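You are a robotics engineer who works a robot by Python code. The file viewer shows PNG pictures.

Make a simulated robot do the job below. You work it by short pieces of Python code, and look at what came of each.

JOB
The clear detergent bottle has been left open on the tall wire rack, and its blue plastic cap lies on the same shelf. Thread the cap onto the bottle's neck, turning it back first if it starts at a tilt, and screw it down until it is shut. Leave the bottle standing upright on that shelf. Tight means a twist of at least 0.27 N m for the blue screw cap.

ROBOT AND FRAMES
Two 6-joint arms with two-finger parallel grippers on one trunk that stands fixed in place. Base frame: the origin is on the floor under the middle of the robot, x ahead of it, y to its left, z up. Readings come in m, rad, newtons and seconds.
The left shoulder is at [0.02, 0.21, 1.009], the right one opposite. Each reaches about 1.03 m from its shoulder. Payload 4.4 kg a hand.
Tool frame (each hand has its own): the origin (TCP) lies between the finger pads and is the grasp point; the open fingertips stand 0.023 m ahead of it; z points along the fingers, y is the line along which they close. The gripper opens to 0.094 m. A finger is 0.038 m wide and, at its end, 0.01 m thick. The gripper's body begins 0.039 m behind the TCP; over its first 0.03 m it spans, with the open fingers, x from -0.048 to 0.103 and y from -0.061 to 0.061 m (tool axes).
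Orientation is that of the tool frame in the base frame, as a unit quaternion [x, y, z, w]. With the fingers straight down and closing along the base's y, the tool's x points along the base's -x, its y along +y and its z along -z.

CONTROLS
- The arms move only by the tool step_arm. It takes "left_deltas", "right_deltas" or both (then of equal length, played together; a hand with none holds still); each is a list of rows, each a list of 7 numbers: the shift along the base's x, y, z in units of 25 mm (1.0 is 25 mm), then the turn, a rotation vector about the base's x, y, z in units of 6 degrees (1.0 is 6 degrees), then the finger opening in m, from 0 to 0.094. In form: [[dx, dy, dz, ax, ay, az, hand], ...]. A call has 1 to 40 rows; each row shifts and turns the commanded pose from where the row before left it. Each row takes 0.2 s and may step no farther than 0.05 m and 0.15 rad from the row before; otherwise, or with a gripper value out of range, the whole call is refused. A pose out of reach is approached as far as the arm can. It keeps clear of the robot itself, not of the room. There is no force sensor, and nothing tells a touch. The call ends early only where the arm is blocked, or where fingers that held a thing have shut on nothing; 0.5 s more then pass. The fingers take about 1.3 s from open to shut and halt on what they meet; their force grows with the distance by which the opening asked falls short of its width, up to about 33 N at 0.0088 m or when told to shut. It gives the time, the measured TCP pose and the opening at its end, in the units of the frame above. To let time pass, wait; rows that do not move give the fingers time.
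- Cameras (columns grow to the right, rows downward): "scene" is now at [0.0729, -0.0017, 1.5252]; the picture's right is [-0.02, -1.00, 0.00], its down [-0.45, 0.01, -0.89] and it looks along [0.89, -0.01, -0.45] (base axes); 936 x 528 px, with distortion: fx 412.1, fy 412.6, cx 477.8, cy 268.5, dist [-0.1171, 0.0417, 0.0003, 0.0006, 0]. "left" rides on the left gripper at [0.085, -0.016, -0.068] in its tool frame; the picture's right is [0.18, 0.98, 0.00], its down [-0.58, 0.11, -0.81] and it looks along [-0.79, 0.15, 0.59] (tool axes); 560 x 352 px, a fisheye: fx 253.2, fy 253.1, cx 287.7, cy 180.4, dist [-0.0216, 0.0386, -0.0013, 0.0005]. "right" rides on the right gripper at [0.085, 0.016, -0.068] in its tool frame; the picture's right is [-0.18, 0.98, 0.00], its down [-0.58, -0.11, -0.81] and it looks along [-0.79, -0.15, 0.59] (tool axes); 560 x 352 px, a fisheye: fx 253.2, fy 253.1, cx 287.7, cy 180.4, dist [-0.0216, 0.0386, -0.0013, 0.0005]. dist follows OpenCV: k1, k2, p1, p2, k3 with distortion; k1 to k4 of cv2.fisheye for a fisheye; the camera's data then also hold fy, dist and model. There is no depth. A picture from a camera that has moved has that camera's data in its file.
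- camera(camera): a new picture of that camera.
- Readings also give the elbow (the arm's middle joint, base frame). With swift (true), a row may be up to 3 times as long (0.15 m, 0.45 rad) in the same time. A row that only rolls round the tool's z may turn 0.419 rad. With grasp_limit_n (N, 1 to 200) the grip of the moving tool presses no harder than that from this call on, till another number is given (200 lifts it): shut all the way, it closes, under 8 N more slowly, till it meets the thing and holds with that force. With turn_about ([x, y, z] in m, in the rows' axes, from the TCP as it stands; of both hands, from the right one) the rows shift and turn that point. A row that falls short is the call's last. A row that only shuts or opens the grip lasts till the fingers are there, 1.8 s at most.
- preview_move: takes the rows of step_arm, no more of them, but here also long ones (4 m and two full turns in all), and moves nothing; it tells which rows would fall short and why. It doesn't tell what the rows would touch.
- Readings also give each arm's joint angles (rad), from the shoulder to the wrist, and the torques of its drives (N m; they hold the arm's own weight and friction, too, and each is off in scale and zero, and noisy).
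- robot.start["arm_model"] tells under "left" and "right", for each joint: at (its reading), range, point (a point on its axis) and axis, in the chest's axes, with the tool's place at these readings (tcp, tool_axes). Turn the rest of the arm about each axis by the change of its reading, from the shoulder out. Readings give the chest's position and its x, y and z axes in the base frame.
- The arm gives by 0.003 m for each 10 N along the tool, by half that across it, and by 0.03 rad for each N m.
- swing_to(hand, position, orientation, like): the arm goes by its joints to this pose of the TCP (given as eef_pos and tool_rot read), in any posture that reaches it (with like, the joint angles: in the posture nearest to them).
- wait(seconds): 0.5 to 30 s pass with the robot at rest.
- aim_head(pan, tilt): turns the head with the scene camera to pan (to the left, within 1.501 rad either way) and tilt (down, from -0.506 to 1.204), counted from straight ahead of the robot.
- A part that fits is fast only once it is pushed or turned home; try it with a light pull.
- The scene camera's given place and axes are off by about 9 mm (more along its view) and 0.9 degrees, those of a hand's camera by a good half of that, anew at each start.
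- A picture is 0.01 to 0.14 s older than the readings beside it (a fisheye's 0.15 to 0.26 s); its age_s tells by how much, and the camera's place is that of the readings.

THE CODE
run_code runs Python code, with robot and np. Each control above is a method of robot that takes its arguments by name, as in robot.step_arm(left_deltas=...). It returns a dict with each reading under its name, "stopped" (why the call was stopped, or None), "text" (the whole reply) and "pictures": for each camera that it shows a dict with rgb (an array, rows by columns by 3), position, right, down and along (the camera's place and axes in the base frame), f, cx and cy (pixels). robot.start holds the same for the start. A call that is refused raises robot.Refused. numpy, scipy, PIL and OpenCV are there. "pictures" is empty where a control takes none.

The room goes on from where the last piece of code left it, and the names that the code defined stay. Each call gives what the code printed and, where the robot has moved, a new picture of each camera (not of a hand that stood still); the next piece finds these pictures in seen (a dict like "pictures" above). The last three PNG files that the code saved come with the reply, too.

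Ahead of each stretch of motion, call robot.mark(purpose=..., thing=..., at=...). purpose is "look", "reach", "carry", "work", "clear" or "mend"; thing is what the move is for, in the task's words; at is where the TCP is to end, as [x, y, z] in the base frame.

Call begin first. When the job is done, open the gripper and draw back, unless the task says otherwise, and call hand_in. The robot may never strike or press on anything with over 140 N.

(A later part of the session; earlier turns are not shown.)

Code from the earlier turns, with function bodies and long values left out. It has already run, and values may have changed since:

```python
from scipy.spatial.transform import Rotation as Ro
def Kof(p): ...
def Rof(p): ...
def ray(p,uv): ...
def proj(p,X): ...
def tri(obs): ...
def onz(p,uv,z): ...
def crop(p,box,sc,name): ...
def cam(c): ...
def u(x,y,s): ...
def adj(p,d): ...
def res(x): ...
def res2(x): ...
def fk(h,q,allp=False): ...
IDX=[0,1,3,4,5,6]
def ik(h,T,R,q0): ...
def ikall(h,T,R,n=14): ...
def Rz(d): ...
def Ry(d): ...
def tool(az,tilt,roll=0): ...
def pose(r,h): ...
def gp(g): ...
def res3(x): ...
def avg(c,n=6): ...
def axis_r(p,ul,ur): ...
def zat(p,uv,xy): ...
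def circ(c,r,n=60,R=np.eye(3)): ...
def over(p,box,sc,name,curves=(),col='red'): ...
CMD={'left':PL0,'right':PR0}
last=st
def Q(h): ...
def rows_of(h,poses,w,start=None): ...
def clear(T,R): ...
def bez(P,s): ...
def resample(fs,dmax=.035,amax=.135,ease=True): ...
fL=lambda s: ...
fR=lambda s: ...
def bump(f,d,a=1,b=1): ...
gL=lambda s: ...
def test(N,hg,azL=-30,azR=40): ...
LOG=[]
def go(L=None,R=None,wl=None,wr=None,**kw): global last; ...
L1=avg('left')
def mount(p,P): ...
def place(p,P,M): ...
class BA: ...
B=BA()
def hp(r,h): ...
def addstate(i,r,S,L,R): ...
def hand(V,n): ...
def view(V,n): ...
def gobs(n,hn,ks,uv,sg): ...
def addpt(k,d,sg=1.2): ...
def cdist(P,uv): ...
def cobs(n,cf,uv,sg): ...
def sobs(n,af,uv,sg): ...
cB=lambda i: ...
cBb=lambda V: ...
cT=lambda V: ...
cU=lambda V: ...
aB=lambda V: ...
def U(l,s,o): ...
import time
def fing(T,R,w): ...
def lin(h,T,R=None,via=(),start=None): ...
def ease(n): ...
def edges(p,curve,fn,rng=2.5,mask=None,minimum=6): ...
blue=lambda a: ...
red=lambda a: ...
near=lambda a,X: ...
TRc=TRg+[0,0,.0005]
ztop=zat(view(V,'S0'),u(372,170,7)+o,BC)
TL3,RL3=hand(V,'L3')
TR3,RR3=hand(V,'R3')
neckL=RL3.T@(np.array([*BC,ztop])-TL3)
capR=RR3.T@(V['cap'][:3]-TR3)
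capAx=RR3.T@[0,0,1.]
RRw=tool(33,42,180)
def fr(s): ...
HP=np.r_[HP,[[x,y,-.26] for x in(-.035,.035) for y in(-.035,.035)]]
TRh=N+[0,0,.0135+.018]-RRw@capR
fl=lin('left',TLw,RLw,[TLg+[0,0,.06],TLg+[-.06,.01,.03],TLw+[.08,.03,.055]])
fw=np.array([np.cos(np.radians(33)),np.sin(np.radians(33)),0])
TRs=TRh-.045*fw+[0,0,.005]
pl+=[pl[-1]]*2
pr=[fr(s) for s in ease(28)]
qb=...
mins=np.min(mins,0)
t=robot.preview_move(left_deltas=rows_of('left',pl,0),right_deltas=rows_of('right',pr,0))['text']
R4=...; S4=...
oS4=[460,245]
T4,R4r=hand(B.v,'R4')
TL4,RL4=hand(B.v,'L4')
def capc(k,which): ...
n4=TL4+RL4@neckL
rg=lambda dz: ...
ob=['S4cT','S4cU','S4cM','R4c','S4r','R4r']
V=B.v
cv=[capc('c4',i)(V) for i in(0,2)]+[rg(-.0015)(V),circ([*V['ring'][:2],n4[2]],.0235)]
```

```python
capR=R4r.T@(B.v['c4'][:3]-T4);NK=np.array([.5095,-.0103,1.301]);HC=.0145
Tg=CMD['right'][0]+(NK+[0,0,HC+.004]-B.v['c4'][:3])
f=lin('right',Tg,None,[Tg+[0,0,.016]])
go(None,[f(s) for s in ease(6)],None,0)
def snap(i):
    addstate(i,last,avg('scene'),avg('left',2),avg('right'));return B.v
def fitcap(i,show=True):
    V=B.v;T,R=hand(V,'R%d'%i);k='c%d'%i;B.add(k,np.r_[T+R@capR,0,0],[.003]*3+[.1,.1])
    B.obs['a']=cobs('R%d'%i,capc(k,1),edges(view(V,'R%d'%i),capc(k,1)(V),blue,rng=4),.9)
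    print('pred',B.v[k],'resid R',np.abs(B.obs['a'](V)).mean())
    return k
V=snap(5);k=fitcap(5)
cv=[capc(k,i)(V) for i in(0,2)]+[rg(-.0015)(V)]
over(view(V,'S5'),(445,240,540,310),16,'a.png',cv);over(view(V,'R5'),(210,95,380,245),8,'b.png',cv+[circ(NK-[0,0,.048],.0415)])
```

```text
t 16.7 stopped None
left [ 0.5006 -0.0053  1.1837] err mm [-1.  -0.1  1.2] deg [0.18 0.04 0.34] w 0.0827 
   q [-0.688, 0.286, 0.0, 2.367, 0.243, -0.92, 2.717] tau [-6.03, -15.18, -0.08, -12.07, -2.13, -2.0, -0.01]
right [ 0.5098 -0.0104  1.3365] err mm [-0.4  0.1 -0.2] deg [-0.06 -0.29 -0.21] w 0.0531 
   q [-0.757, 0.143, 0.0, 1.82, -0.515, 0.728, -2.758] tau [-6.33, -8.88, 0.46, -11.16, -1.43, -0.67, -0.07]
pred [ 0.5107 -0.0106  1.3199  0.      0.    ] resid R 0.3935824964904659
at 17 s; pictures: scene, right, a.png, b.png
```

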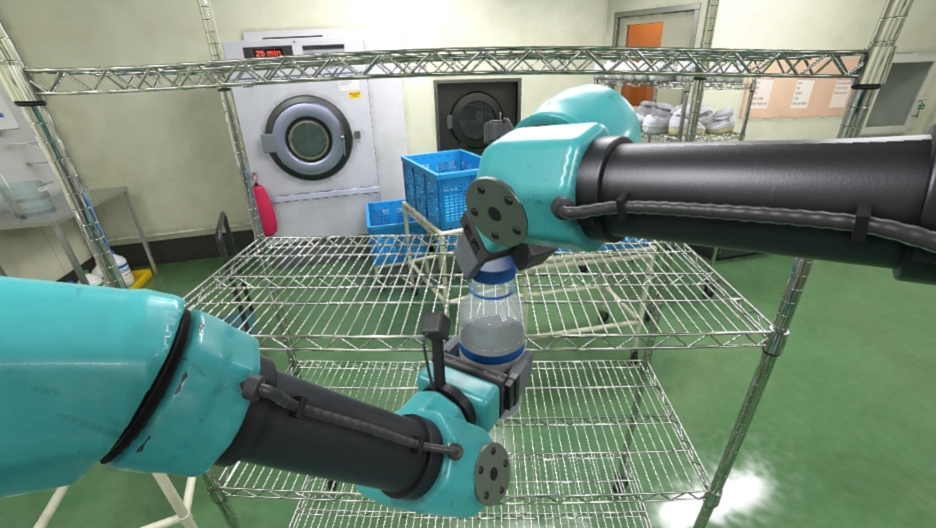

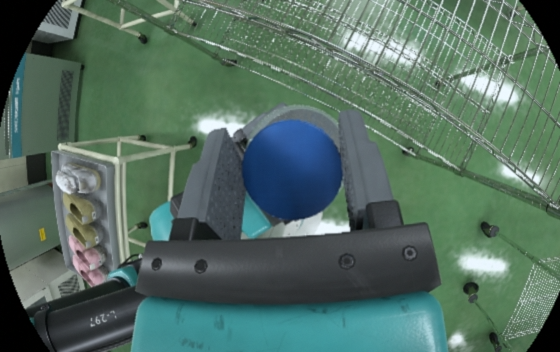

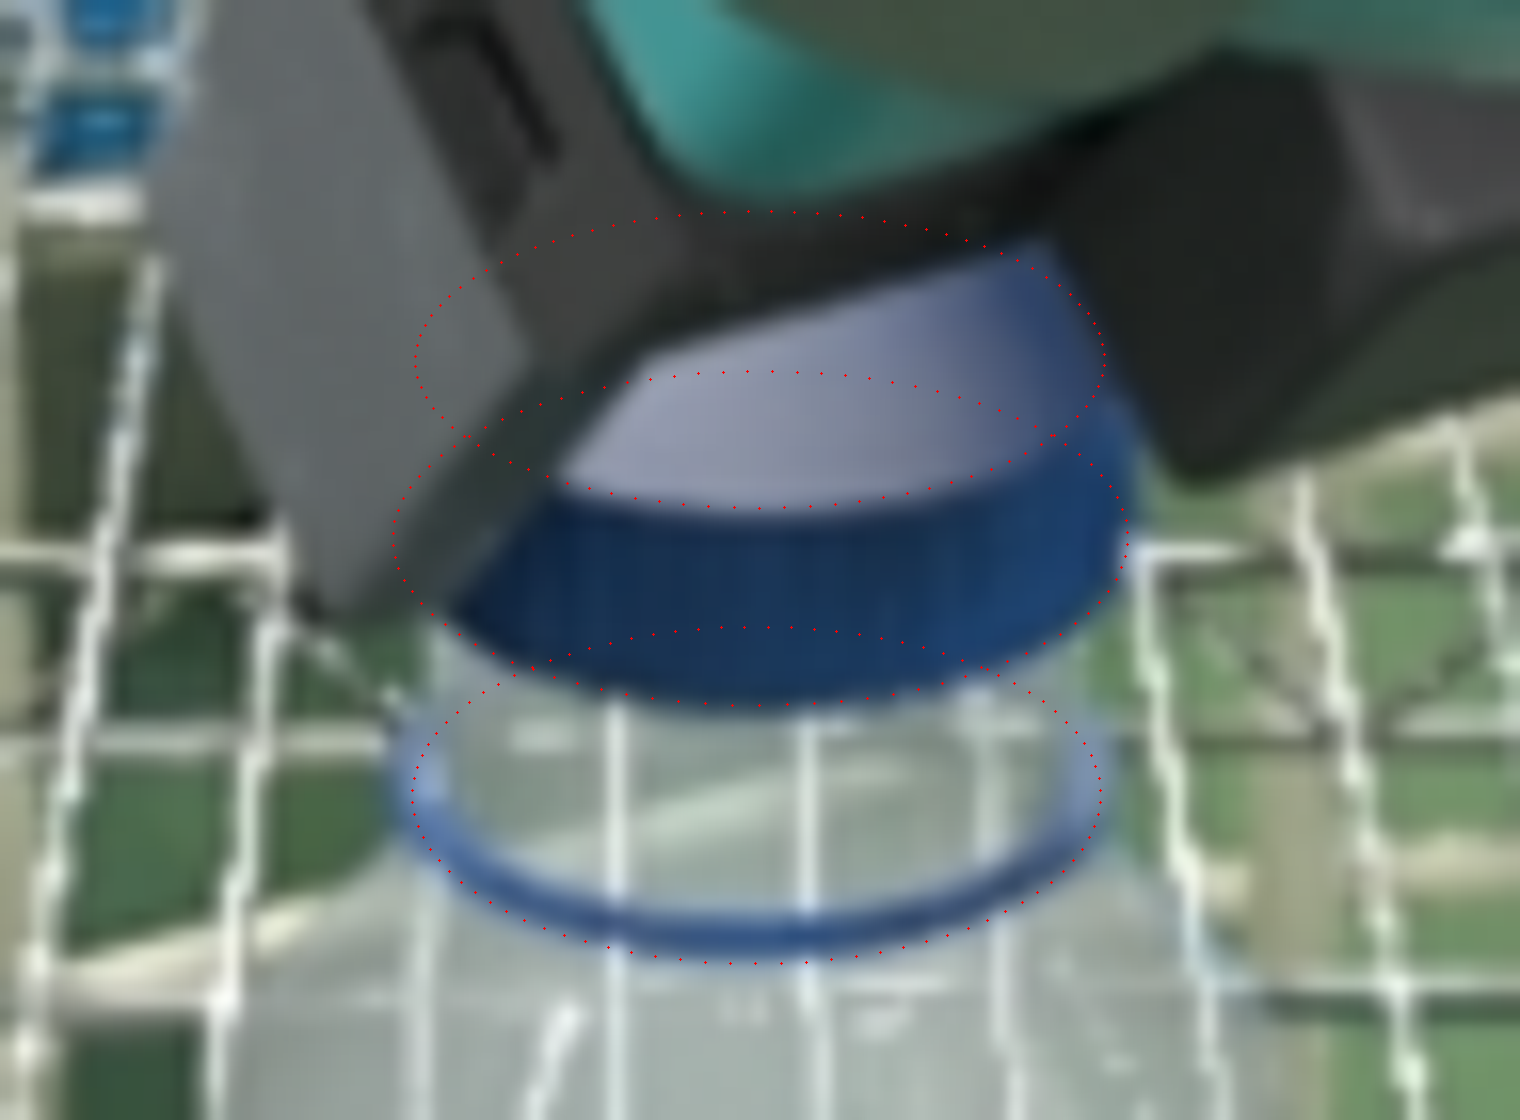

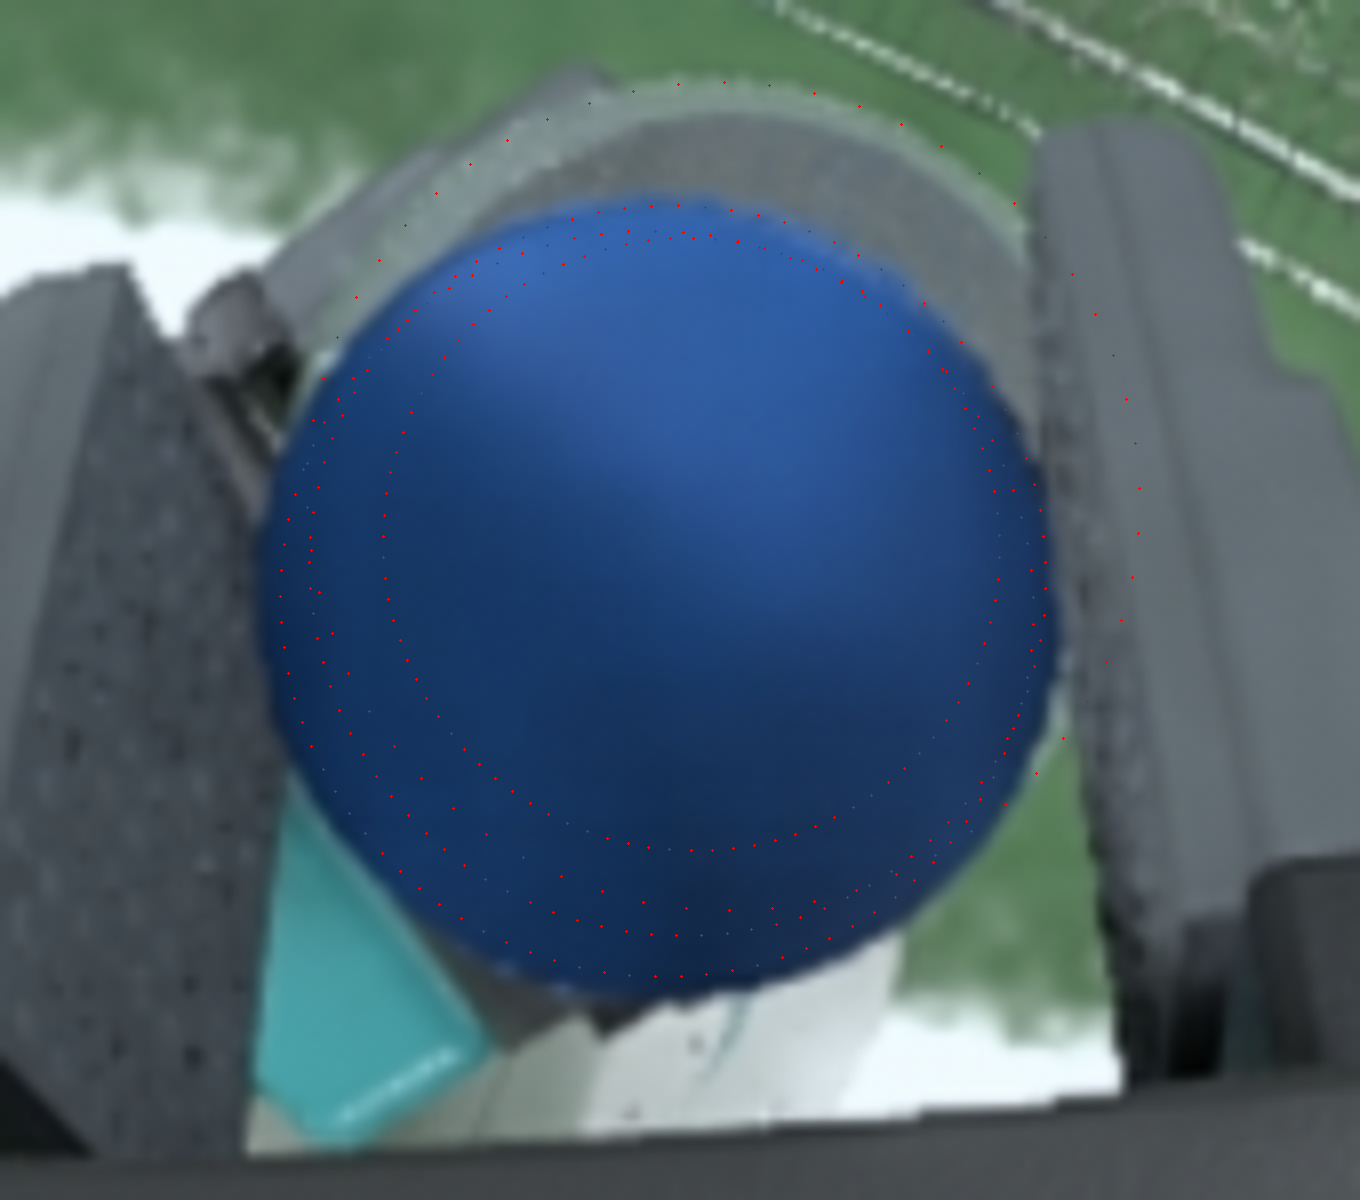

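```python
Tg=CMD['right'][0]+[-.0007,.0003,-.011]
f=lin('right',Tg,None,[Tg+[0,0,.008]])
go(None,[f(s) for s in ease(5)],None,0)
def show(i):
    V=snap(i);T,R=hand(V,'R%d'%i);k='c%d'%i;B.add(k,np.r_[T+R@capR,0,0],[.003]*3+[.1,.1]);print('cap top pred',B.v[k][:3])
    cv=[capc(k,j)(V) for j in(0,2)]+[rg(-.0015)(V)]
    over(view(V,'S%d'%i),(445,245,540,315),14,'a.png',cv);over(view(V,'R%d'%i),(210,95,380,245),6,'b.png',[capc(k,1)(V),circ(NK-[0,0,.048],.0415)])
show(6)
```

```text
t 18.0 stopped None
left [ 0.5016 -0.0048  1.1808] err mm [-0.   0.4 -1.7] deg [ 0.32  0.25 -0.08] w 0.0828 
   q [-0.682, 0.291, 0.0, 2.372, 0.23, -0.925, 2.726] tau [-7.96, -22.38, -0.17, -17.0, -3.37, -4.31, 0.16]
right [ 0.5072 -0.01    1.3316] err mm [-2.3  0.2  5.9] deg [ 0.33  0.09 -0.51] w 0.0531 
   q [-0.757, 0.14, 0.0, 1.838, -0.513, 0.714, -2.745] tau [-2.59, -3.7, 0.3, -5.39, -0.57, 0.55, -0.43]
cap top pred [ 0.508  -0.0098  1.3146]
at 18 s; pictures: scene, right, left, a.png, b.png
```

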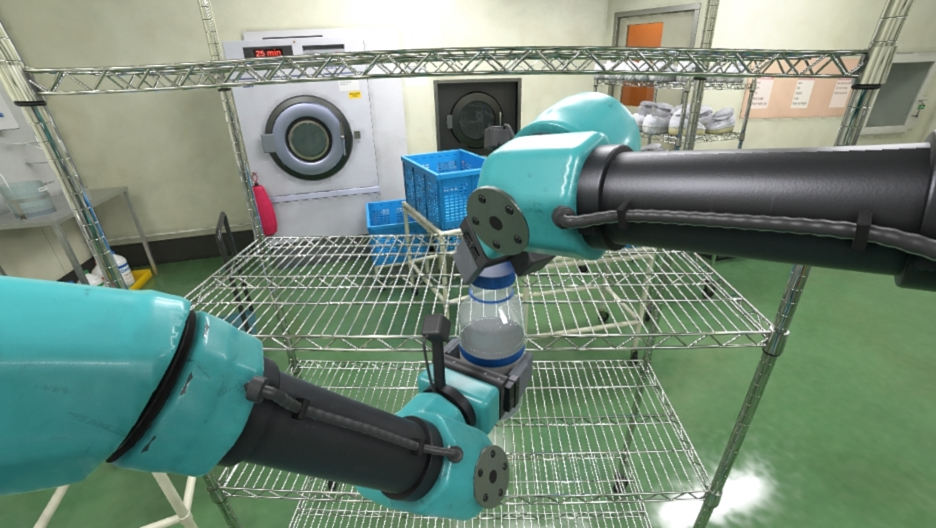

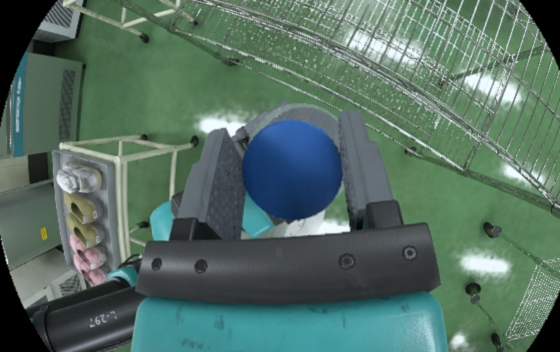

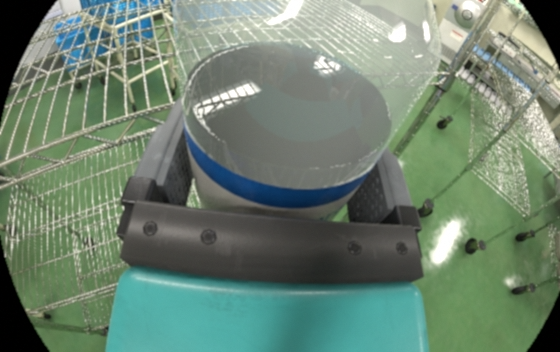

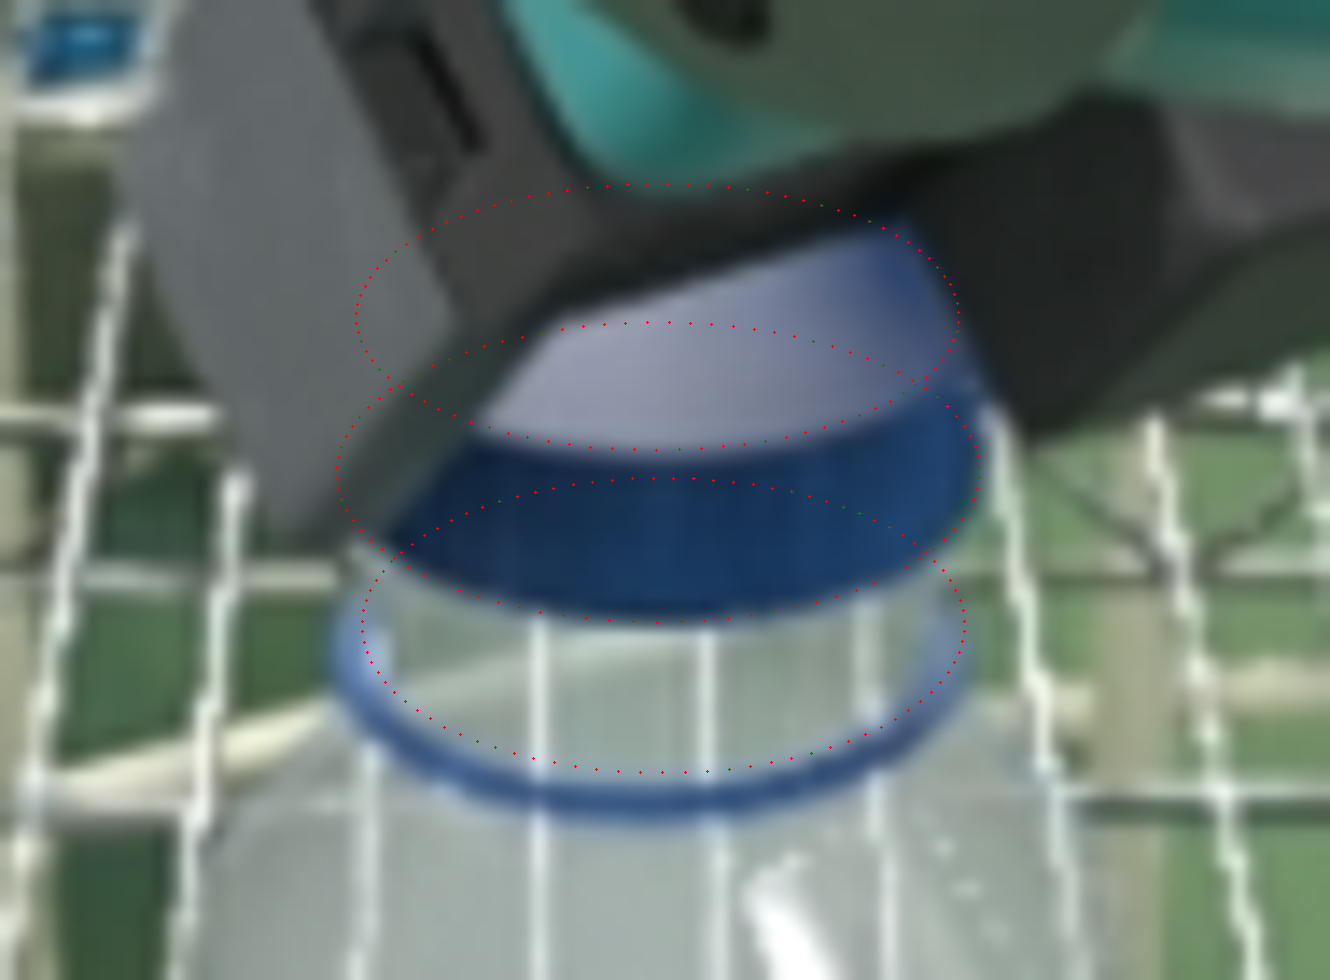

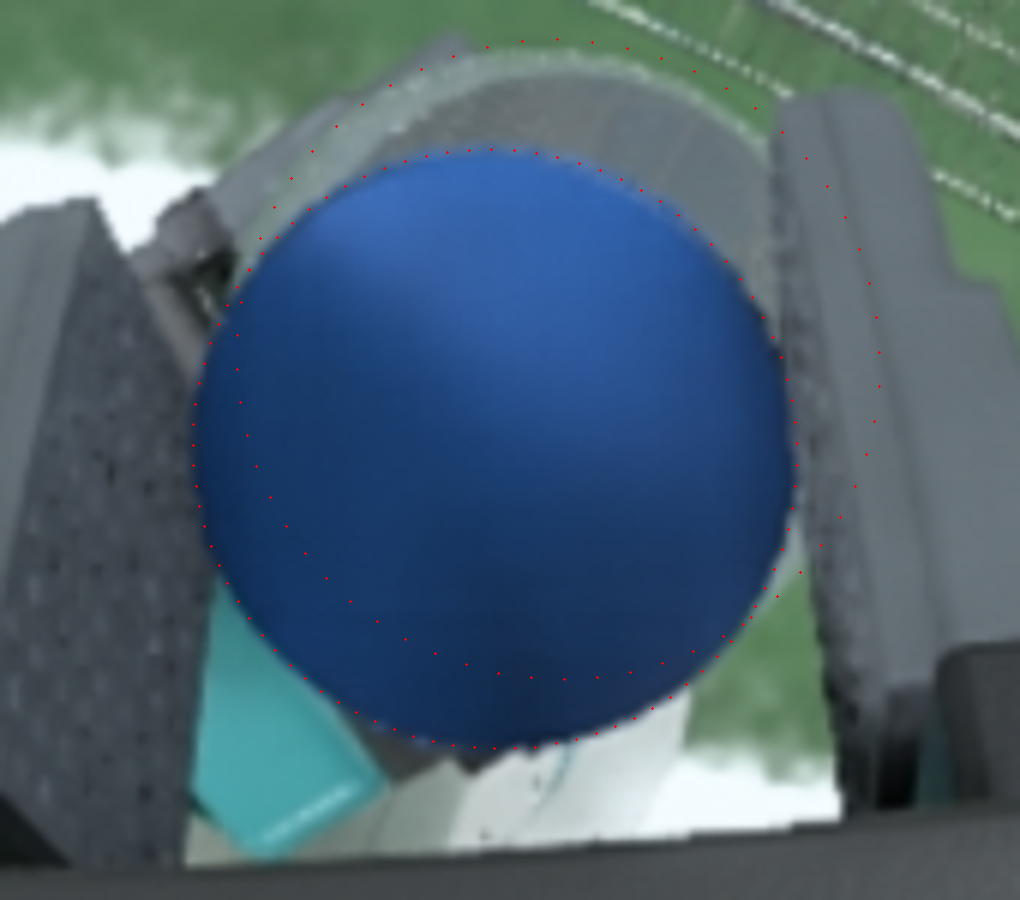

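```python
def jac(h,q,P):
    T,R=fk(h,q);l=R.T@(P-T);J=[]
    for i in IDX:
        d=np.array(q,float);d[i]+=1e-5;T2,R2=fk(h,d)
        J.append(np.r_[(T2+R2@l-P),Ro.from_matrix(R2@R.T).as_rotvec()]/1e-5)
    return np.array(J)
def wrench(h,a,b,P):
    dt=(np.array(b[h+'_joint torques'])-np.array(a[h+'_joint torques']))[IDX]
    return -np.linalg.solve(jac(h,b[h+'_joint angles'],P),dt)
for h in('left','right'): print(h,wrench(h,LOG[-2],LOG[-1],np.array([.508,-.01,1.299])))
V=B.v
# bottle pose from band edges (left cam), ring (scene), shoulder outline (right cam)
def fitbot(i,x0):
    k='b%d'%i;B.add(k,x0,[.01]*3+[.1,.1])
    def cf(dz,r_):
        def f(V):
            A=Ro.from_rotvec([*V[k][3:],0]).as_matrix();return circ(V[k][:3]-A[:,2]*dz,r_,90,A)
        return f
    cs=[('L',cf(ztop-V['lab'][2],.0418),red,.6),('L',cf(ztop-V['lab'][1],.0418),red,.6),('S',cf(ztop-V['lab'][2],.0418),red,.3),('S',cf(ztop-V['lab'][1],.0418),blue,.3),('S',cf(.0168,.0262),red,.3)]
    for it in range(2):
        ob=[]
        for j,(c_,f,ch,th) in enumerate(cs):
            n=c_+str(i);p=view(B.v,n);cu=f(B.v);ce=cu[:-1].mean(0);dd=(p['position']-ce)[:2];dd/=np.linalg.norm(dd)
            e=edges(p,cu,ch,rng=(4 if c_=='L' else 1.5),mask=lambda a,X:(X-ce)[:2]@dd/np.linalg.norm(X-ce)>th)
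            if len(e): B.obs['t%d'%j]=cobs(n,f,e,.7);ob.append('t%d'%j)
        B.solve(free=[k],obs=ob,show=it==1)
    for o_ in ob: del B.obs[o_]
    print(k,B.v[k][:3],np.degrees(B.v[k][3:]),B.sd[k]);return [f(B.v) for _,f,_,_ in cs]
cv5=fitbot(5,[*NK,0,0]);cv6=fitbot(6,[.507,-.0095,1.2975,0,-.02])
over(view(B.v,'L6'),(160,20,420,240),5,'a.png',cv6);over(view(B.v,'S6'),(440,245,550,385),10,'b.png',cv6)
```

```text
left [  1.7715  -2.4695 -12.8974  -0.0459  -0.1049   0.424 ]
right [-1.9532  3.4062 13.3289 -0.4062  0.219  -0.5721]
cost 10.862827203361885 {'t0': 0.4, 't1': 0.7, 't2': 0.4, 't3': 0.1, 't4': 0.4}
b5 [ 0.5077 -0.0101  1.3028] [ 0.1782 -0.4369] [0.0002 0.     0.0002 0.0011 0.0011]
cost 16.62025237611472 {'t0': 0.7, 't1': 0.7, 't2': 0.4, 't3': 0.2, 't4': 0.4}
b6 [ 0.5073 -0.0091  1.2983] [-0.264  -1.2707] [0.0005 0.0002 0.0003 0.0033 0.0051]
at 18 s; pictures: a.png, b.png
```

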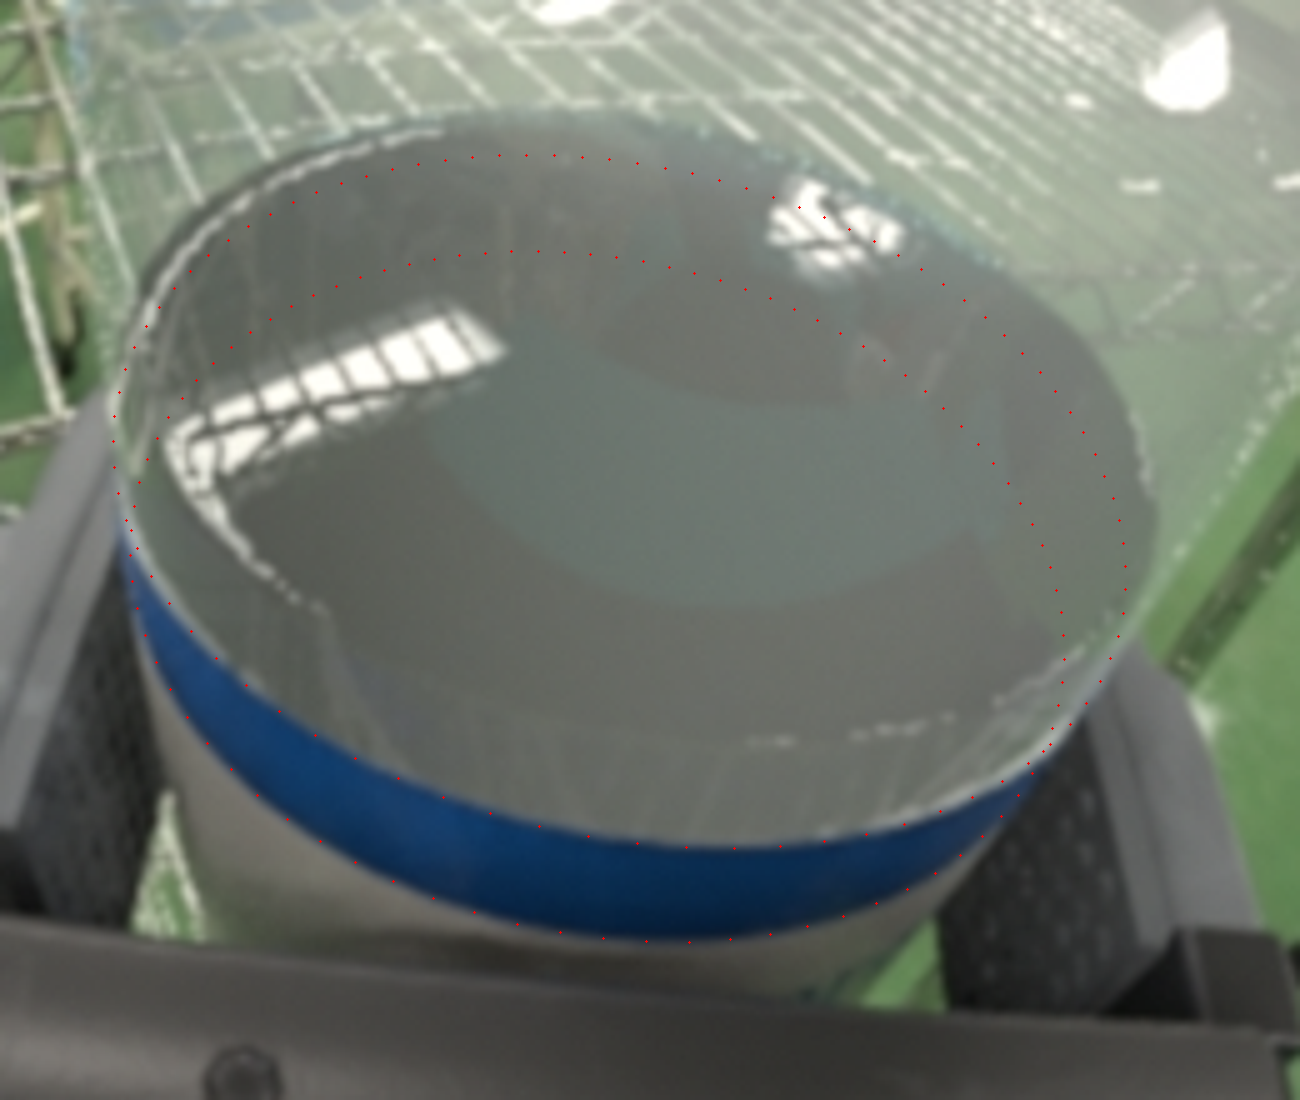

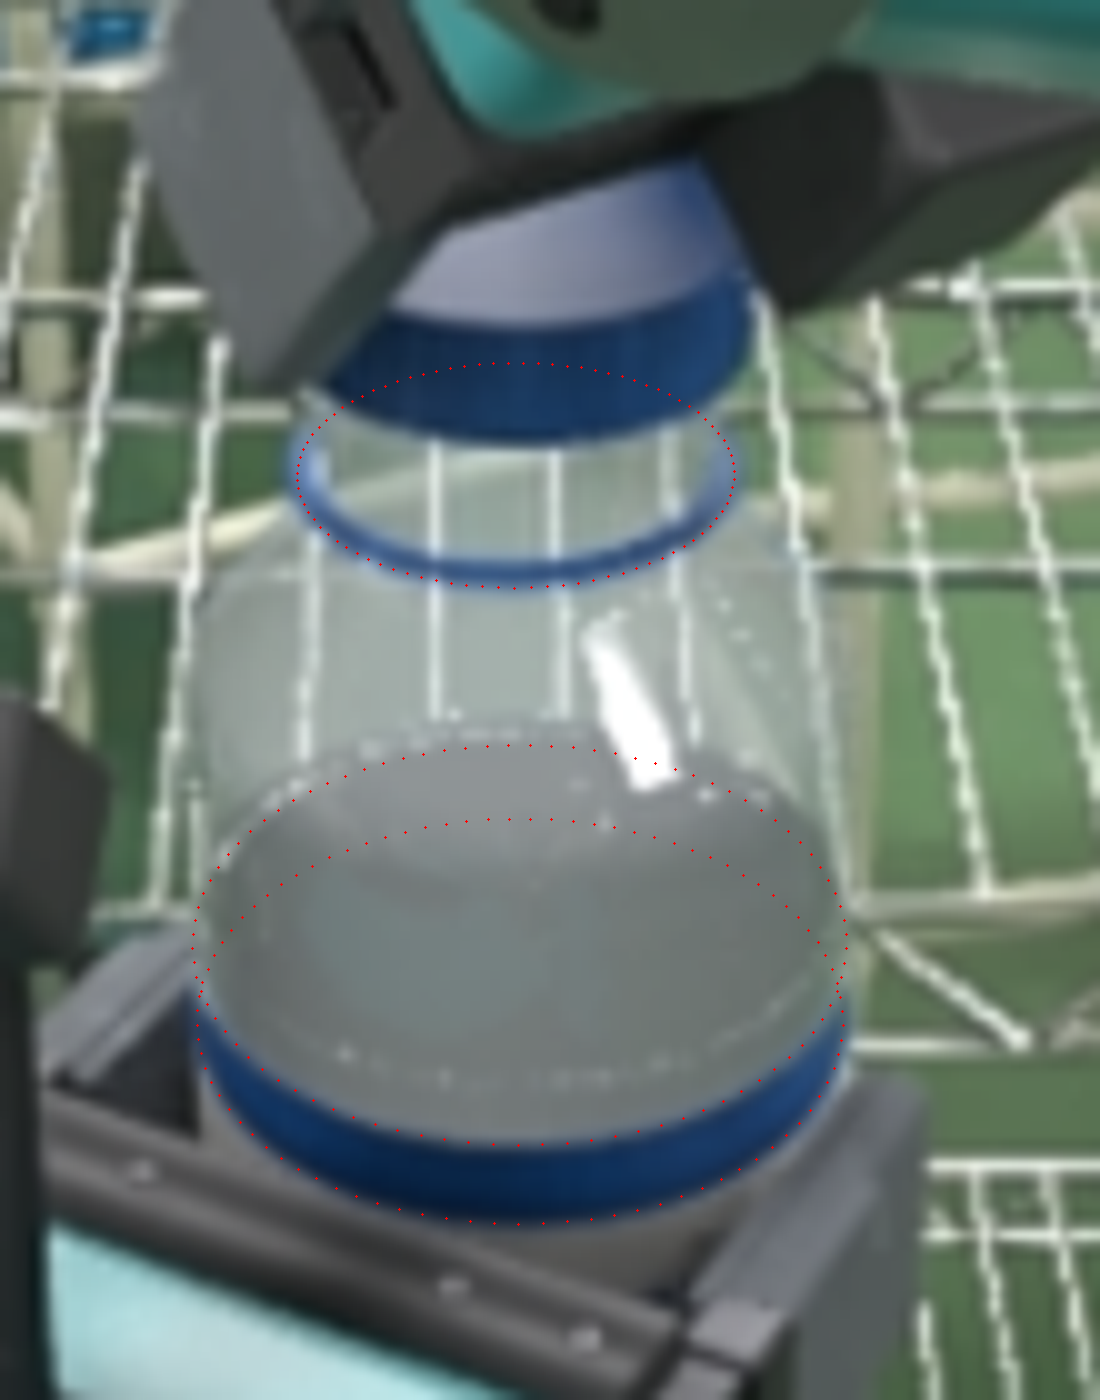

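```python
Tg=CMD['right'][0]+[-.001,.0007,.008]
robot.mark(purpose='carry',thing='blue cap, centred onto the bottle neck',at=[float(x) for x in Tg-[0,0,.006]])
f=lin('right',Tg,None,[CMD['right'][0]+[0,0,.008]])
go(None,[f(s) for s in ease(4)],None,0)
show(7)
cv7=fitbot(7,[.508,-.0095,1.301,0,-.01])
for h in('left','right'): print(h,wrench(h,LOG[-3],LOG[-1],np.array([.508,-.01,1.301])))
```

```text
t 19.3 stopped None
left [ 0.5006 -0.0047  1.1844] err mm [-1.   0.5  1.9] deg [ 0.06  0.23 -0.18] w 0.0827 
   q [-0.682, 0.286, 0.0, 2.37, 0.229, -0.918, 2.728] tau [-5.78, -15.75, -0.13, -13.18, -2.35, -2.59, 0.09]
right [ 0.5067 -0.0099  1.3343] err mm [-1.8 -0.4  0.6] deg [-0.1  -0.03 -0.32] w 0.0531 
   q [-0.761, 0.14, 0.0, 1.831, -0.517, 0.723, -2.749] tau [-4.36, -7.15, 0.64, -9.84, -1.44, -0.49, -0.1]
cap top pred [ 0.5076 -0.0096  1.3176]
cost 22.458523386307657 {'t0': 0.8, 't1': 1.1, 't2': 0.3, 't3': 0.3, 't4': 0.4}
b7 [ 0.5065 -0.0083  1.3015] [-0.5242 -1.3495] [0.0005 0.0002 0.0003 0.0033 0.0051]
left [-1.8614 -0.2377 -0.24    0.3495  0.6707  0.1695]
right [-2.5809  1.2243  4.2842 -0.1486  0.2372  0.0327]
at 19 s; pictures: scene, right, left, a.png, b.png
```

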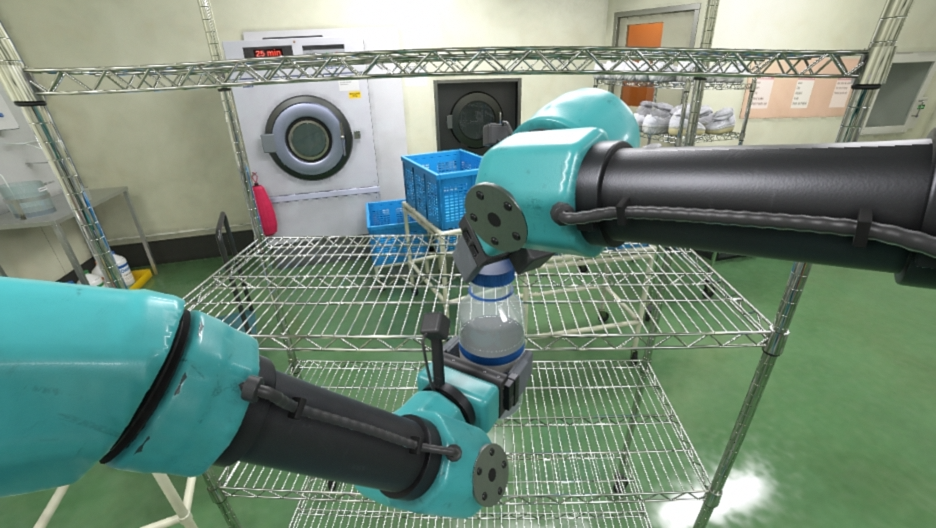

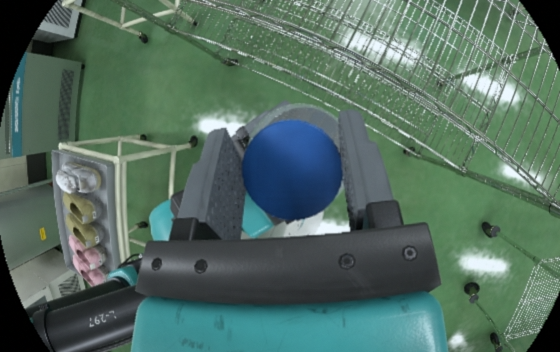

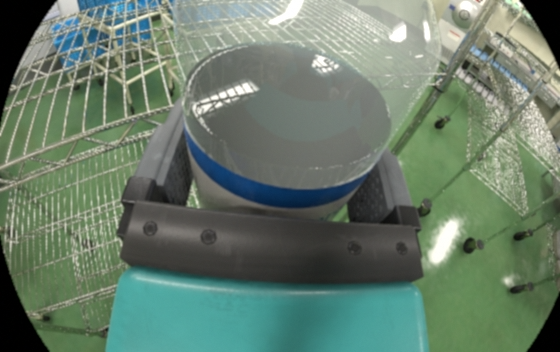

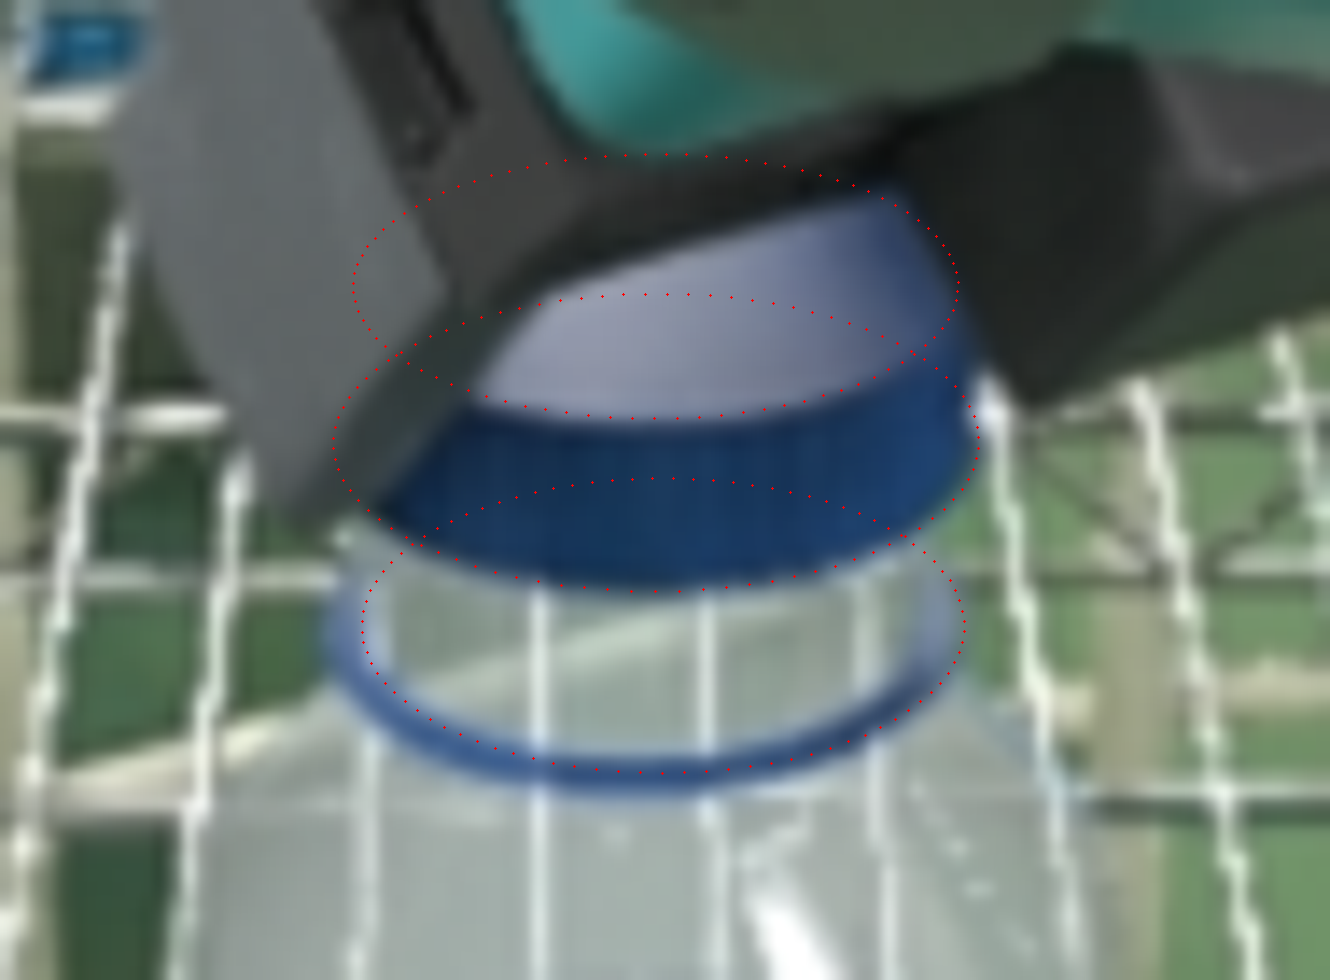

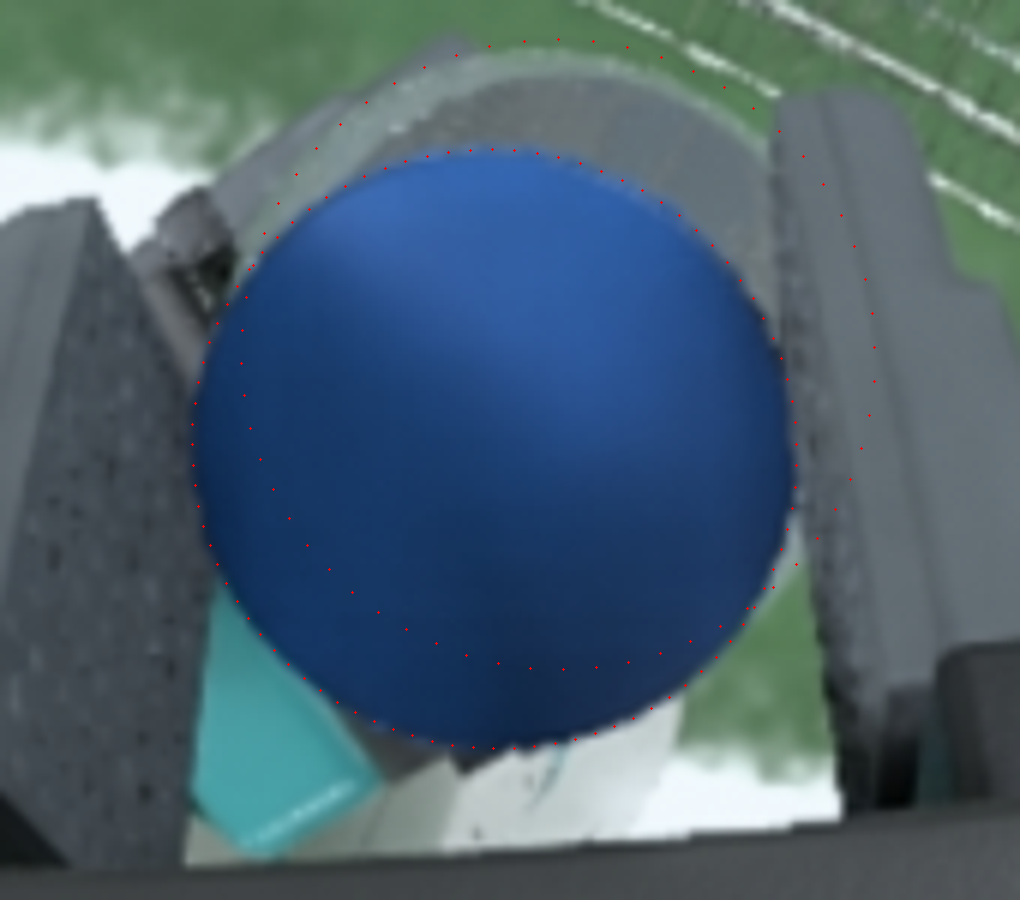

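```python
B.add('bs',[.0168,.0262,.0415,.0155,.026,ztop-V['lab'][2],ztop-V['lab'][1],.0418],[.002,.0005,.0007,.002,.0005,.0005,.0005,.0002])
def bcf(k,fn):
    def f(V):
        dz,r_=fn(V['bs']);A=Ro.from_rotvec([*V[k][3:],0]).as_matrix();return circ(V[k][:3]-A[:,2]*dz,r_,90,A)
    return f
lum=lambda a:a.mean(2)
ng=lambda a:a[...,2]-a[...,1]
def botobs(i,k):
    ob=[]
    cs=[('L',lambda b:(b[5],b[7]),red,.6),('L',lambda b:(b[6],b[7]),red,.6),('S',lambda b:(b[5],b[7]),red,.3),('S',lambda b:(b[6],b[7]),blue,.3),('S',lambda b:(b[0],b[1]),red,.25)]
    for j,(c_,fn,ch,th) in enumerate(cs):
        f=bcf(k,fn);n=c_+str(i);p=view(B.v,n);cu=f(B.v);ce=cu[:-1].mean(0);dd=(p['position']-ce)[:2];dd/=np.linalg.norm(dd)
        e=edges(p,cu,ch,rng=(3 if c_=='L' else 1.2),mask=lambda a,X:(X-ce)[:2]@dd/np.linalg.norm(X-ce)>th)
        if len(e): B.obs['%s_%d'%(n,j)]=cobs(n,f,e,.7);ob.append('%s_%d'%(n,j))
    n='R%d'%i;f=bcf(k,lambda b:(.048,b[2]))
    e=edges(view(B.v,n),f(B.v),ng,rng=2.5,mask=lambda a,X:a[1]<(100 if i==4 else 122) and a[0]>(200 if i==4 else 288),minimum=3)
    B.obs[n+'sh']=cobs(n,f,e,.7);ob.append(n+'sh')
    return ob
def capobs(i,k):
    ob=[]
    n='R%d'%i;B.obs[n+'c']=cobs(n,capc(k,1),edges(view(B.v,n),capc(k,1)(B.v),blue),.9);ob.append(n+'c')
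    n='S%d'%i;p=view(B.v,n);c0=proj(p,B.v[k][:3])
    for j,lo,hi in((0,-10,14),(2,-17,21)):
        e=edges(p,capc(k,j)(B.v),red,rng=1.5,mask=lambda a,X:X[0]<B.v[k][0] and lo<a[0]-c0[0]<hi)
        B.obs[n+'c%d'%j]=cobs(n,capc(k,j),e,.5);ob.append(n+'c%d'%j)
    return ob
e=edges(view(B.v,'R4'),rg(0)(B.v),blue,mask=lambda a,X:a[1]<118,minimum=4)
B.obs['R4r']=cobs('R4',bcf('b5',lambda b:(b[0]-.001,b[4])),e,.7)
ob=['R4r']+botobs(4,'b5')+botobs(5,'b5')+botobs(6,'b6')+botobs(7,'b7')
for i in(4,5,6,7): ob+=capobs(i,'c%d'%i)
old=[k for k in B.obs if k[:2] in('L1','R1','S0','L2','R2') or k in('gSL','gSR','gLL','gRR','capc','ringR','ringL','wFR','wFL','lFR','lFL','w1','rack')]
free=[k for k in B.v if k not in('ring','nk','pL3','pR3')]
t0=time.time();B.solve(free=free,obs=ob+old);print(time.time()-t0)
for k in('b5','c5','b6','c6','b7','c7','c4'): print(k,B.v[k][:3],np.degrees(B.v[k][3:]),B.sd[k])
for k in('S','left','right','bs','cs','pL4','pL5','pL7','pR4','pR7'): print(k,B.v[k])
```

```text
cost 178.76909874027217 {'R4r': 1.0, 'L4_0': 0.3, 'L4_1': 0.4, 'S4_2': 0.2, 'S4_3': 0.2, 'S4_4': 0.6, 'R4sh': 1.0, 'L5_0': 0.2, 'L5_1': 0.6, 'S5_2': 0.2, 'S5_3': 0.2, 'S5_4': 0.4, 'R5sh': 0.2, 'L6_0': 0.3, 'L6_1': 0.5, 'S6_2': 0.2, 'S6_3': 0.2, 'S6_4': 0.2, 'R6sh': 0.6, 'L7_0': 0.7, 'L7_1': 0.4, 'S7_2': 0.2, 'S7_3': 0.2, 'S7_4': 0.2, 'R7sh': 1.0, 'R4c': 0.5, 'S4c0': 0.2, 'S4c2': 0.5, 'R5c': 0.4, 'S5c0': 0.3, 'S5c2': 0.4, 'R6c': 0.4, 'S6c0': 0.2, 'S6c2': 0.2, 'R7c': 0.4, 'S7c0': 0.2, 'S7c2': 0.3, 'gSL': 0.3, 'gSR': 0.4, 'gLL': 0.6, 'gRR': 0.4, 'ringR': 0.2, 'ringL': 0.5, 'wFR': 1.1, 'wFL': 0.7, 'lFR': 0.6, 'lFL': 0.5, 'w1': 0.8, 'rack': 0.2, 'L1b1': 0.4, 'L1b2': 0.5, 'L1b0': 0.6, 'L1bb': 0.6, 'L1s': 1.3, 'R1b2': 0.7, 'R1b1': 0.4, 'R1b0': 0.2, 'R1s': 0.4, 'S0b2': 0.6, 'S0b1': 1.2, 'S0b0': 0.3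, 'S0s': 0.8, 'capc': 1.0, 'L1cT': 0.7, 'L1cU': 0.6, 'R1cT': 0.2, 'R2cT': 0.3, 'L2b1': 0.2, 'L2b2': 0.6}
28.653578758239746
b5 [ 0.5101 -0.0102  1.3022] [0.6844 1.1659] [0.0005 0.0003 0.0005 0.003  0.0055]
c5 [ 0.5104 -0.0108  1.32  ] [-1.2878  1.0148] [0.0004 0.0003 0.0006 0.0137 0.0174]
b6 [ 0.5076 -0.0088  1.2991] [-0.3531 -0.1891] [0.0007 0.0003 0.0006 0.0042 0.0069]
c6 [ 0.5079 -0.0101  1.3146] [-0.6108  1.0934] [0.0005 0.0003 0.0006 0.0142 0.0174]
b7 [ 0.5072 -0.008   1.3021] [-0.6923 -0.1894] [0.0007 0.0003 0.0006 0.0042 0.0068]
c7 [ 0.5075 -0.0096  1.3178] [-1.5132  0.6606] [0.0005 0.0003 0.0006 0.0138 0.0173]
c4 [ 0.4707 -0.0349  1.3382] [-0.1617  1.9337] [0.0004 0.0003 0.0007 0.0121 0.019 ]
S [ 0.0042  0.0062  0.0017  0.0182 -0.0109  0.0121]
left [ 0.0055  0.0051 -0.0049  0.0022 -0.0146  0.001 ]
right [ 0.007   0.0018 -0.0012  0.0064 -0.0022 -0.0052]
bs [0.0177 0.0267 0.0414 0.0155 0.0259 0.0861 0.0978 0.0418]
cs [0.0262 0.027  0.015 ]
pL4 [ 0.0002  0.0005  0.0001 -0.0001  0.0001  0.    ]
pL5 [ 0.0004  0.0005 -0.     -0.0001  0.      0.    ]
pL7 [-0.0003 -0.0004 -0.0001  0.     -0.0001 -0.    ]
pR4 [-0.0001 -0.0001  0.0003 -0.0004 -0.0001  0.0001]
pR7 [ 0.0002 -0.     -0.      0.     -0.0001  0.    ]
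at 19 s; pictures: none, as the robot has not moved
```

```python
def meas(i,prev):
    V=snap(i);T,R=hand(V,'R%d'%i);Tp,Rp=hand(V,'R%d'%prev);k='c%d'%i;kb='b%d'%i
    B.add(k,np.r_[T+R@Rp.T@(V['c%d'%prev][:3]-Tp),-.01,.01],[.003]*3+[.02,.02])
    T,R=hand(V,'L%d'%i);Tp,Rp=hand(V,'L%d'%prev)
    B.add(kb,np.r_[T+R@Rp.T@(V['b%d'%prev][:3]-Tp),V['b%d'%prev][3:]],[.005]*3+[.05,.05])
    for it in range(2): B.solve(free=[k,kb,'pL%d'%i,'pR%d'%i],obs=botobs(i,kb)+capobs(i,k),show=False)
    V=B.v
    for kk in(k,kb): print(kk,V[kk][:3],np.degrees(V[kk][3:]).round(2))
    print('cap bottom - neck top mm',((capc(k,2)(V)[:-1].mean(0)-V[kb][:3])*1000).round(2))
    cv=[capc(k,j)(V) for j in(0,2)]+[bcf(kb,lambda b:(b[0],b[1]))(V)]
    over(view(V,'S%d'%i),(445,245,540,315),14,'a.png',cv)
Tg=CMD['right'][0]+[0,.0015,.002]
f=lin('right',Tg,None,[CMD['right'][0]+[0,0,.003]])
go(None,[f(s) for s in ease(3)],None,0)
meas(8,7)
```

```text
t 20.4 stopped None
left [ 0.5005 -0.0047  1.1843] err mm [-1.1  0.5  1.8] deg [-0.16  0.04 -0.16] w 0.0827 
   q [-0.682, 0.286, 0.0, 2.37, 0.225, -0.923, 2.733] tau [-5.81, -14.95, -0.15, -12.15, -2.12, -1.97, 0.01]
right [ 0.5075 -0.0096  1.3348] err mm [-1.  -1.6 -0.9] deg [-0.09 -0.19 -0.2 ] w 0.0531 
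   q [-0.763, 0.141, 0.0, 1.827, -0.522, 0.724, -2.745] tau [-6.66, -8.44, 0.4, -11.02, -1.49, -0.66, -0.02]
c8 [ 0.5083 -0.0088  1.3186] [-1.53  0.62]
b8 [ 0.5062 -0.0078  1.3025] [-0.81 -0.51]
cap bottom - neck top mm [ 1.95 -1.4   1.05]
at 20 s; pictures: scene, left, a.png
```

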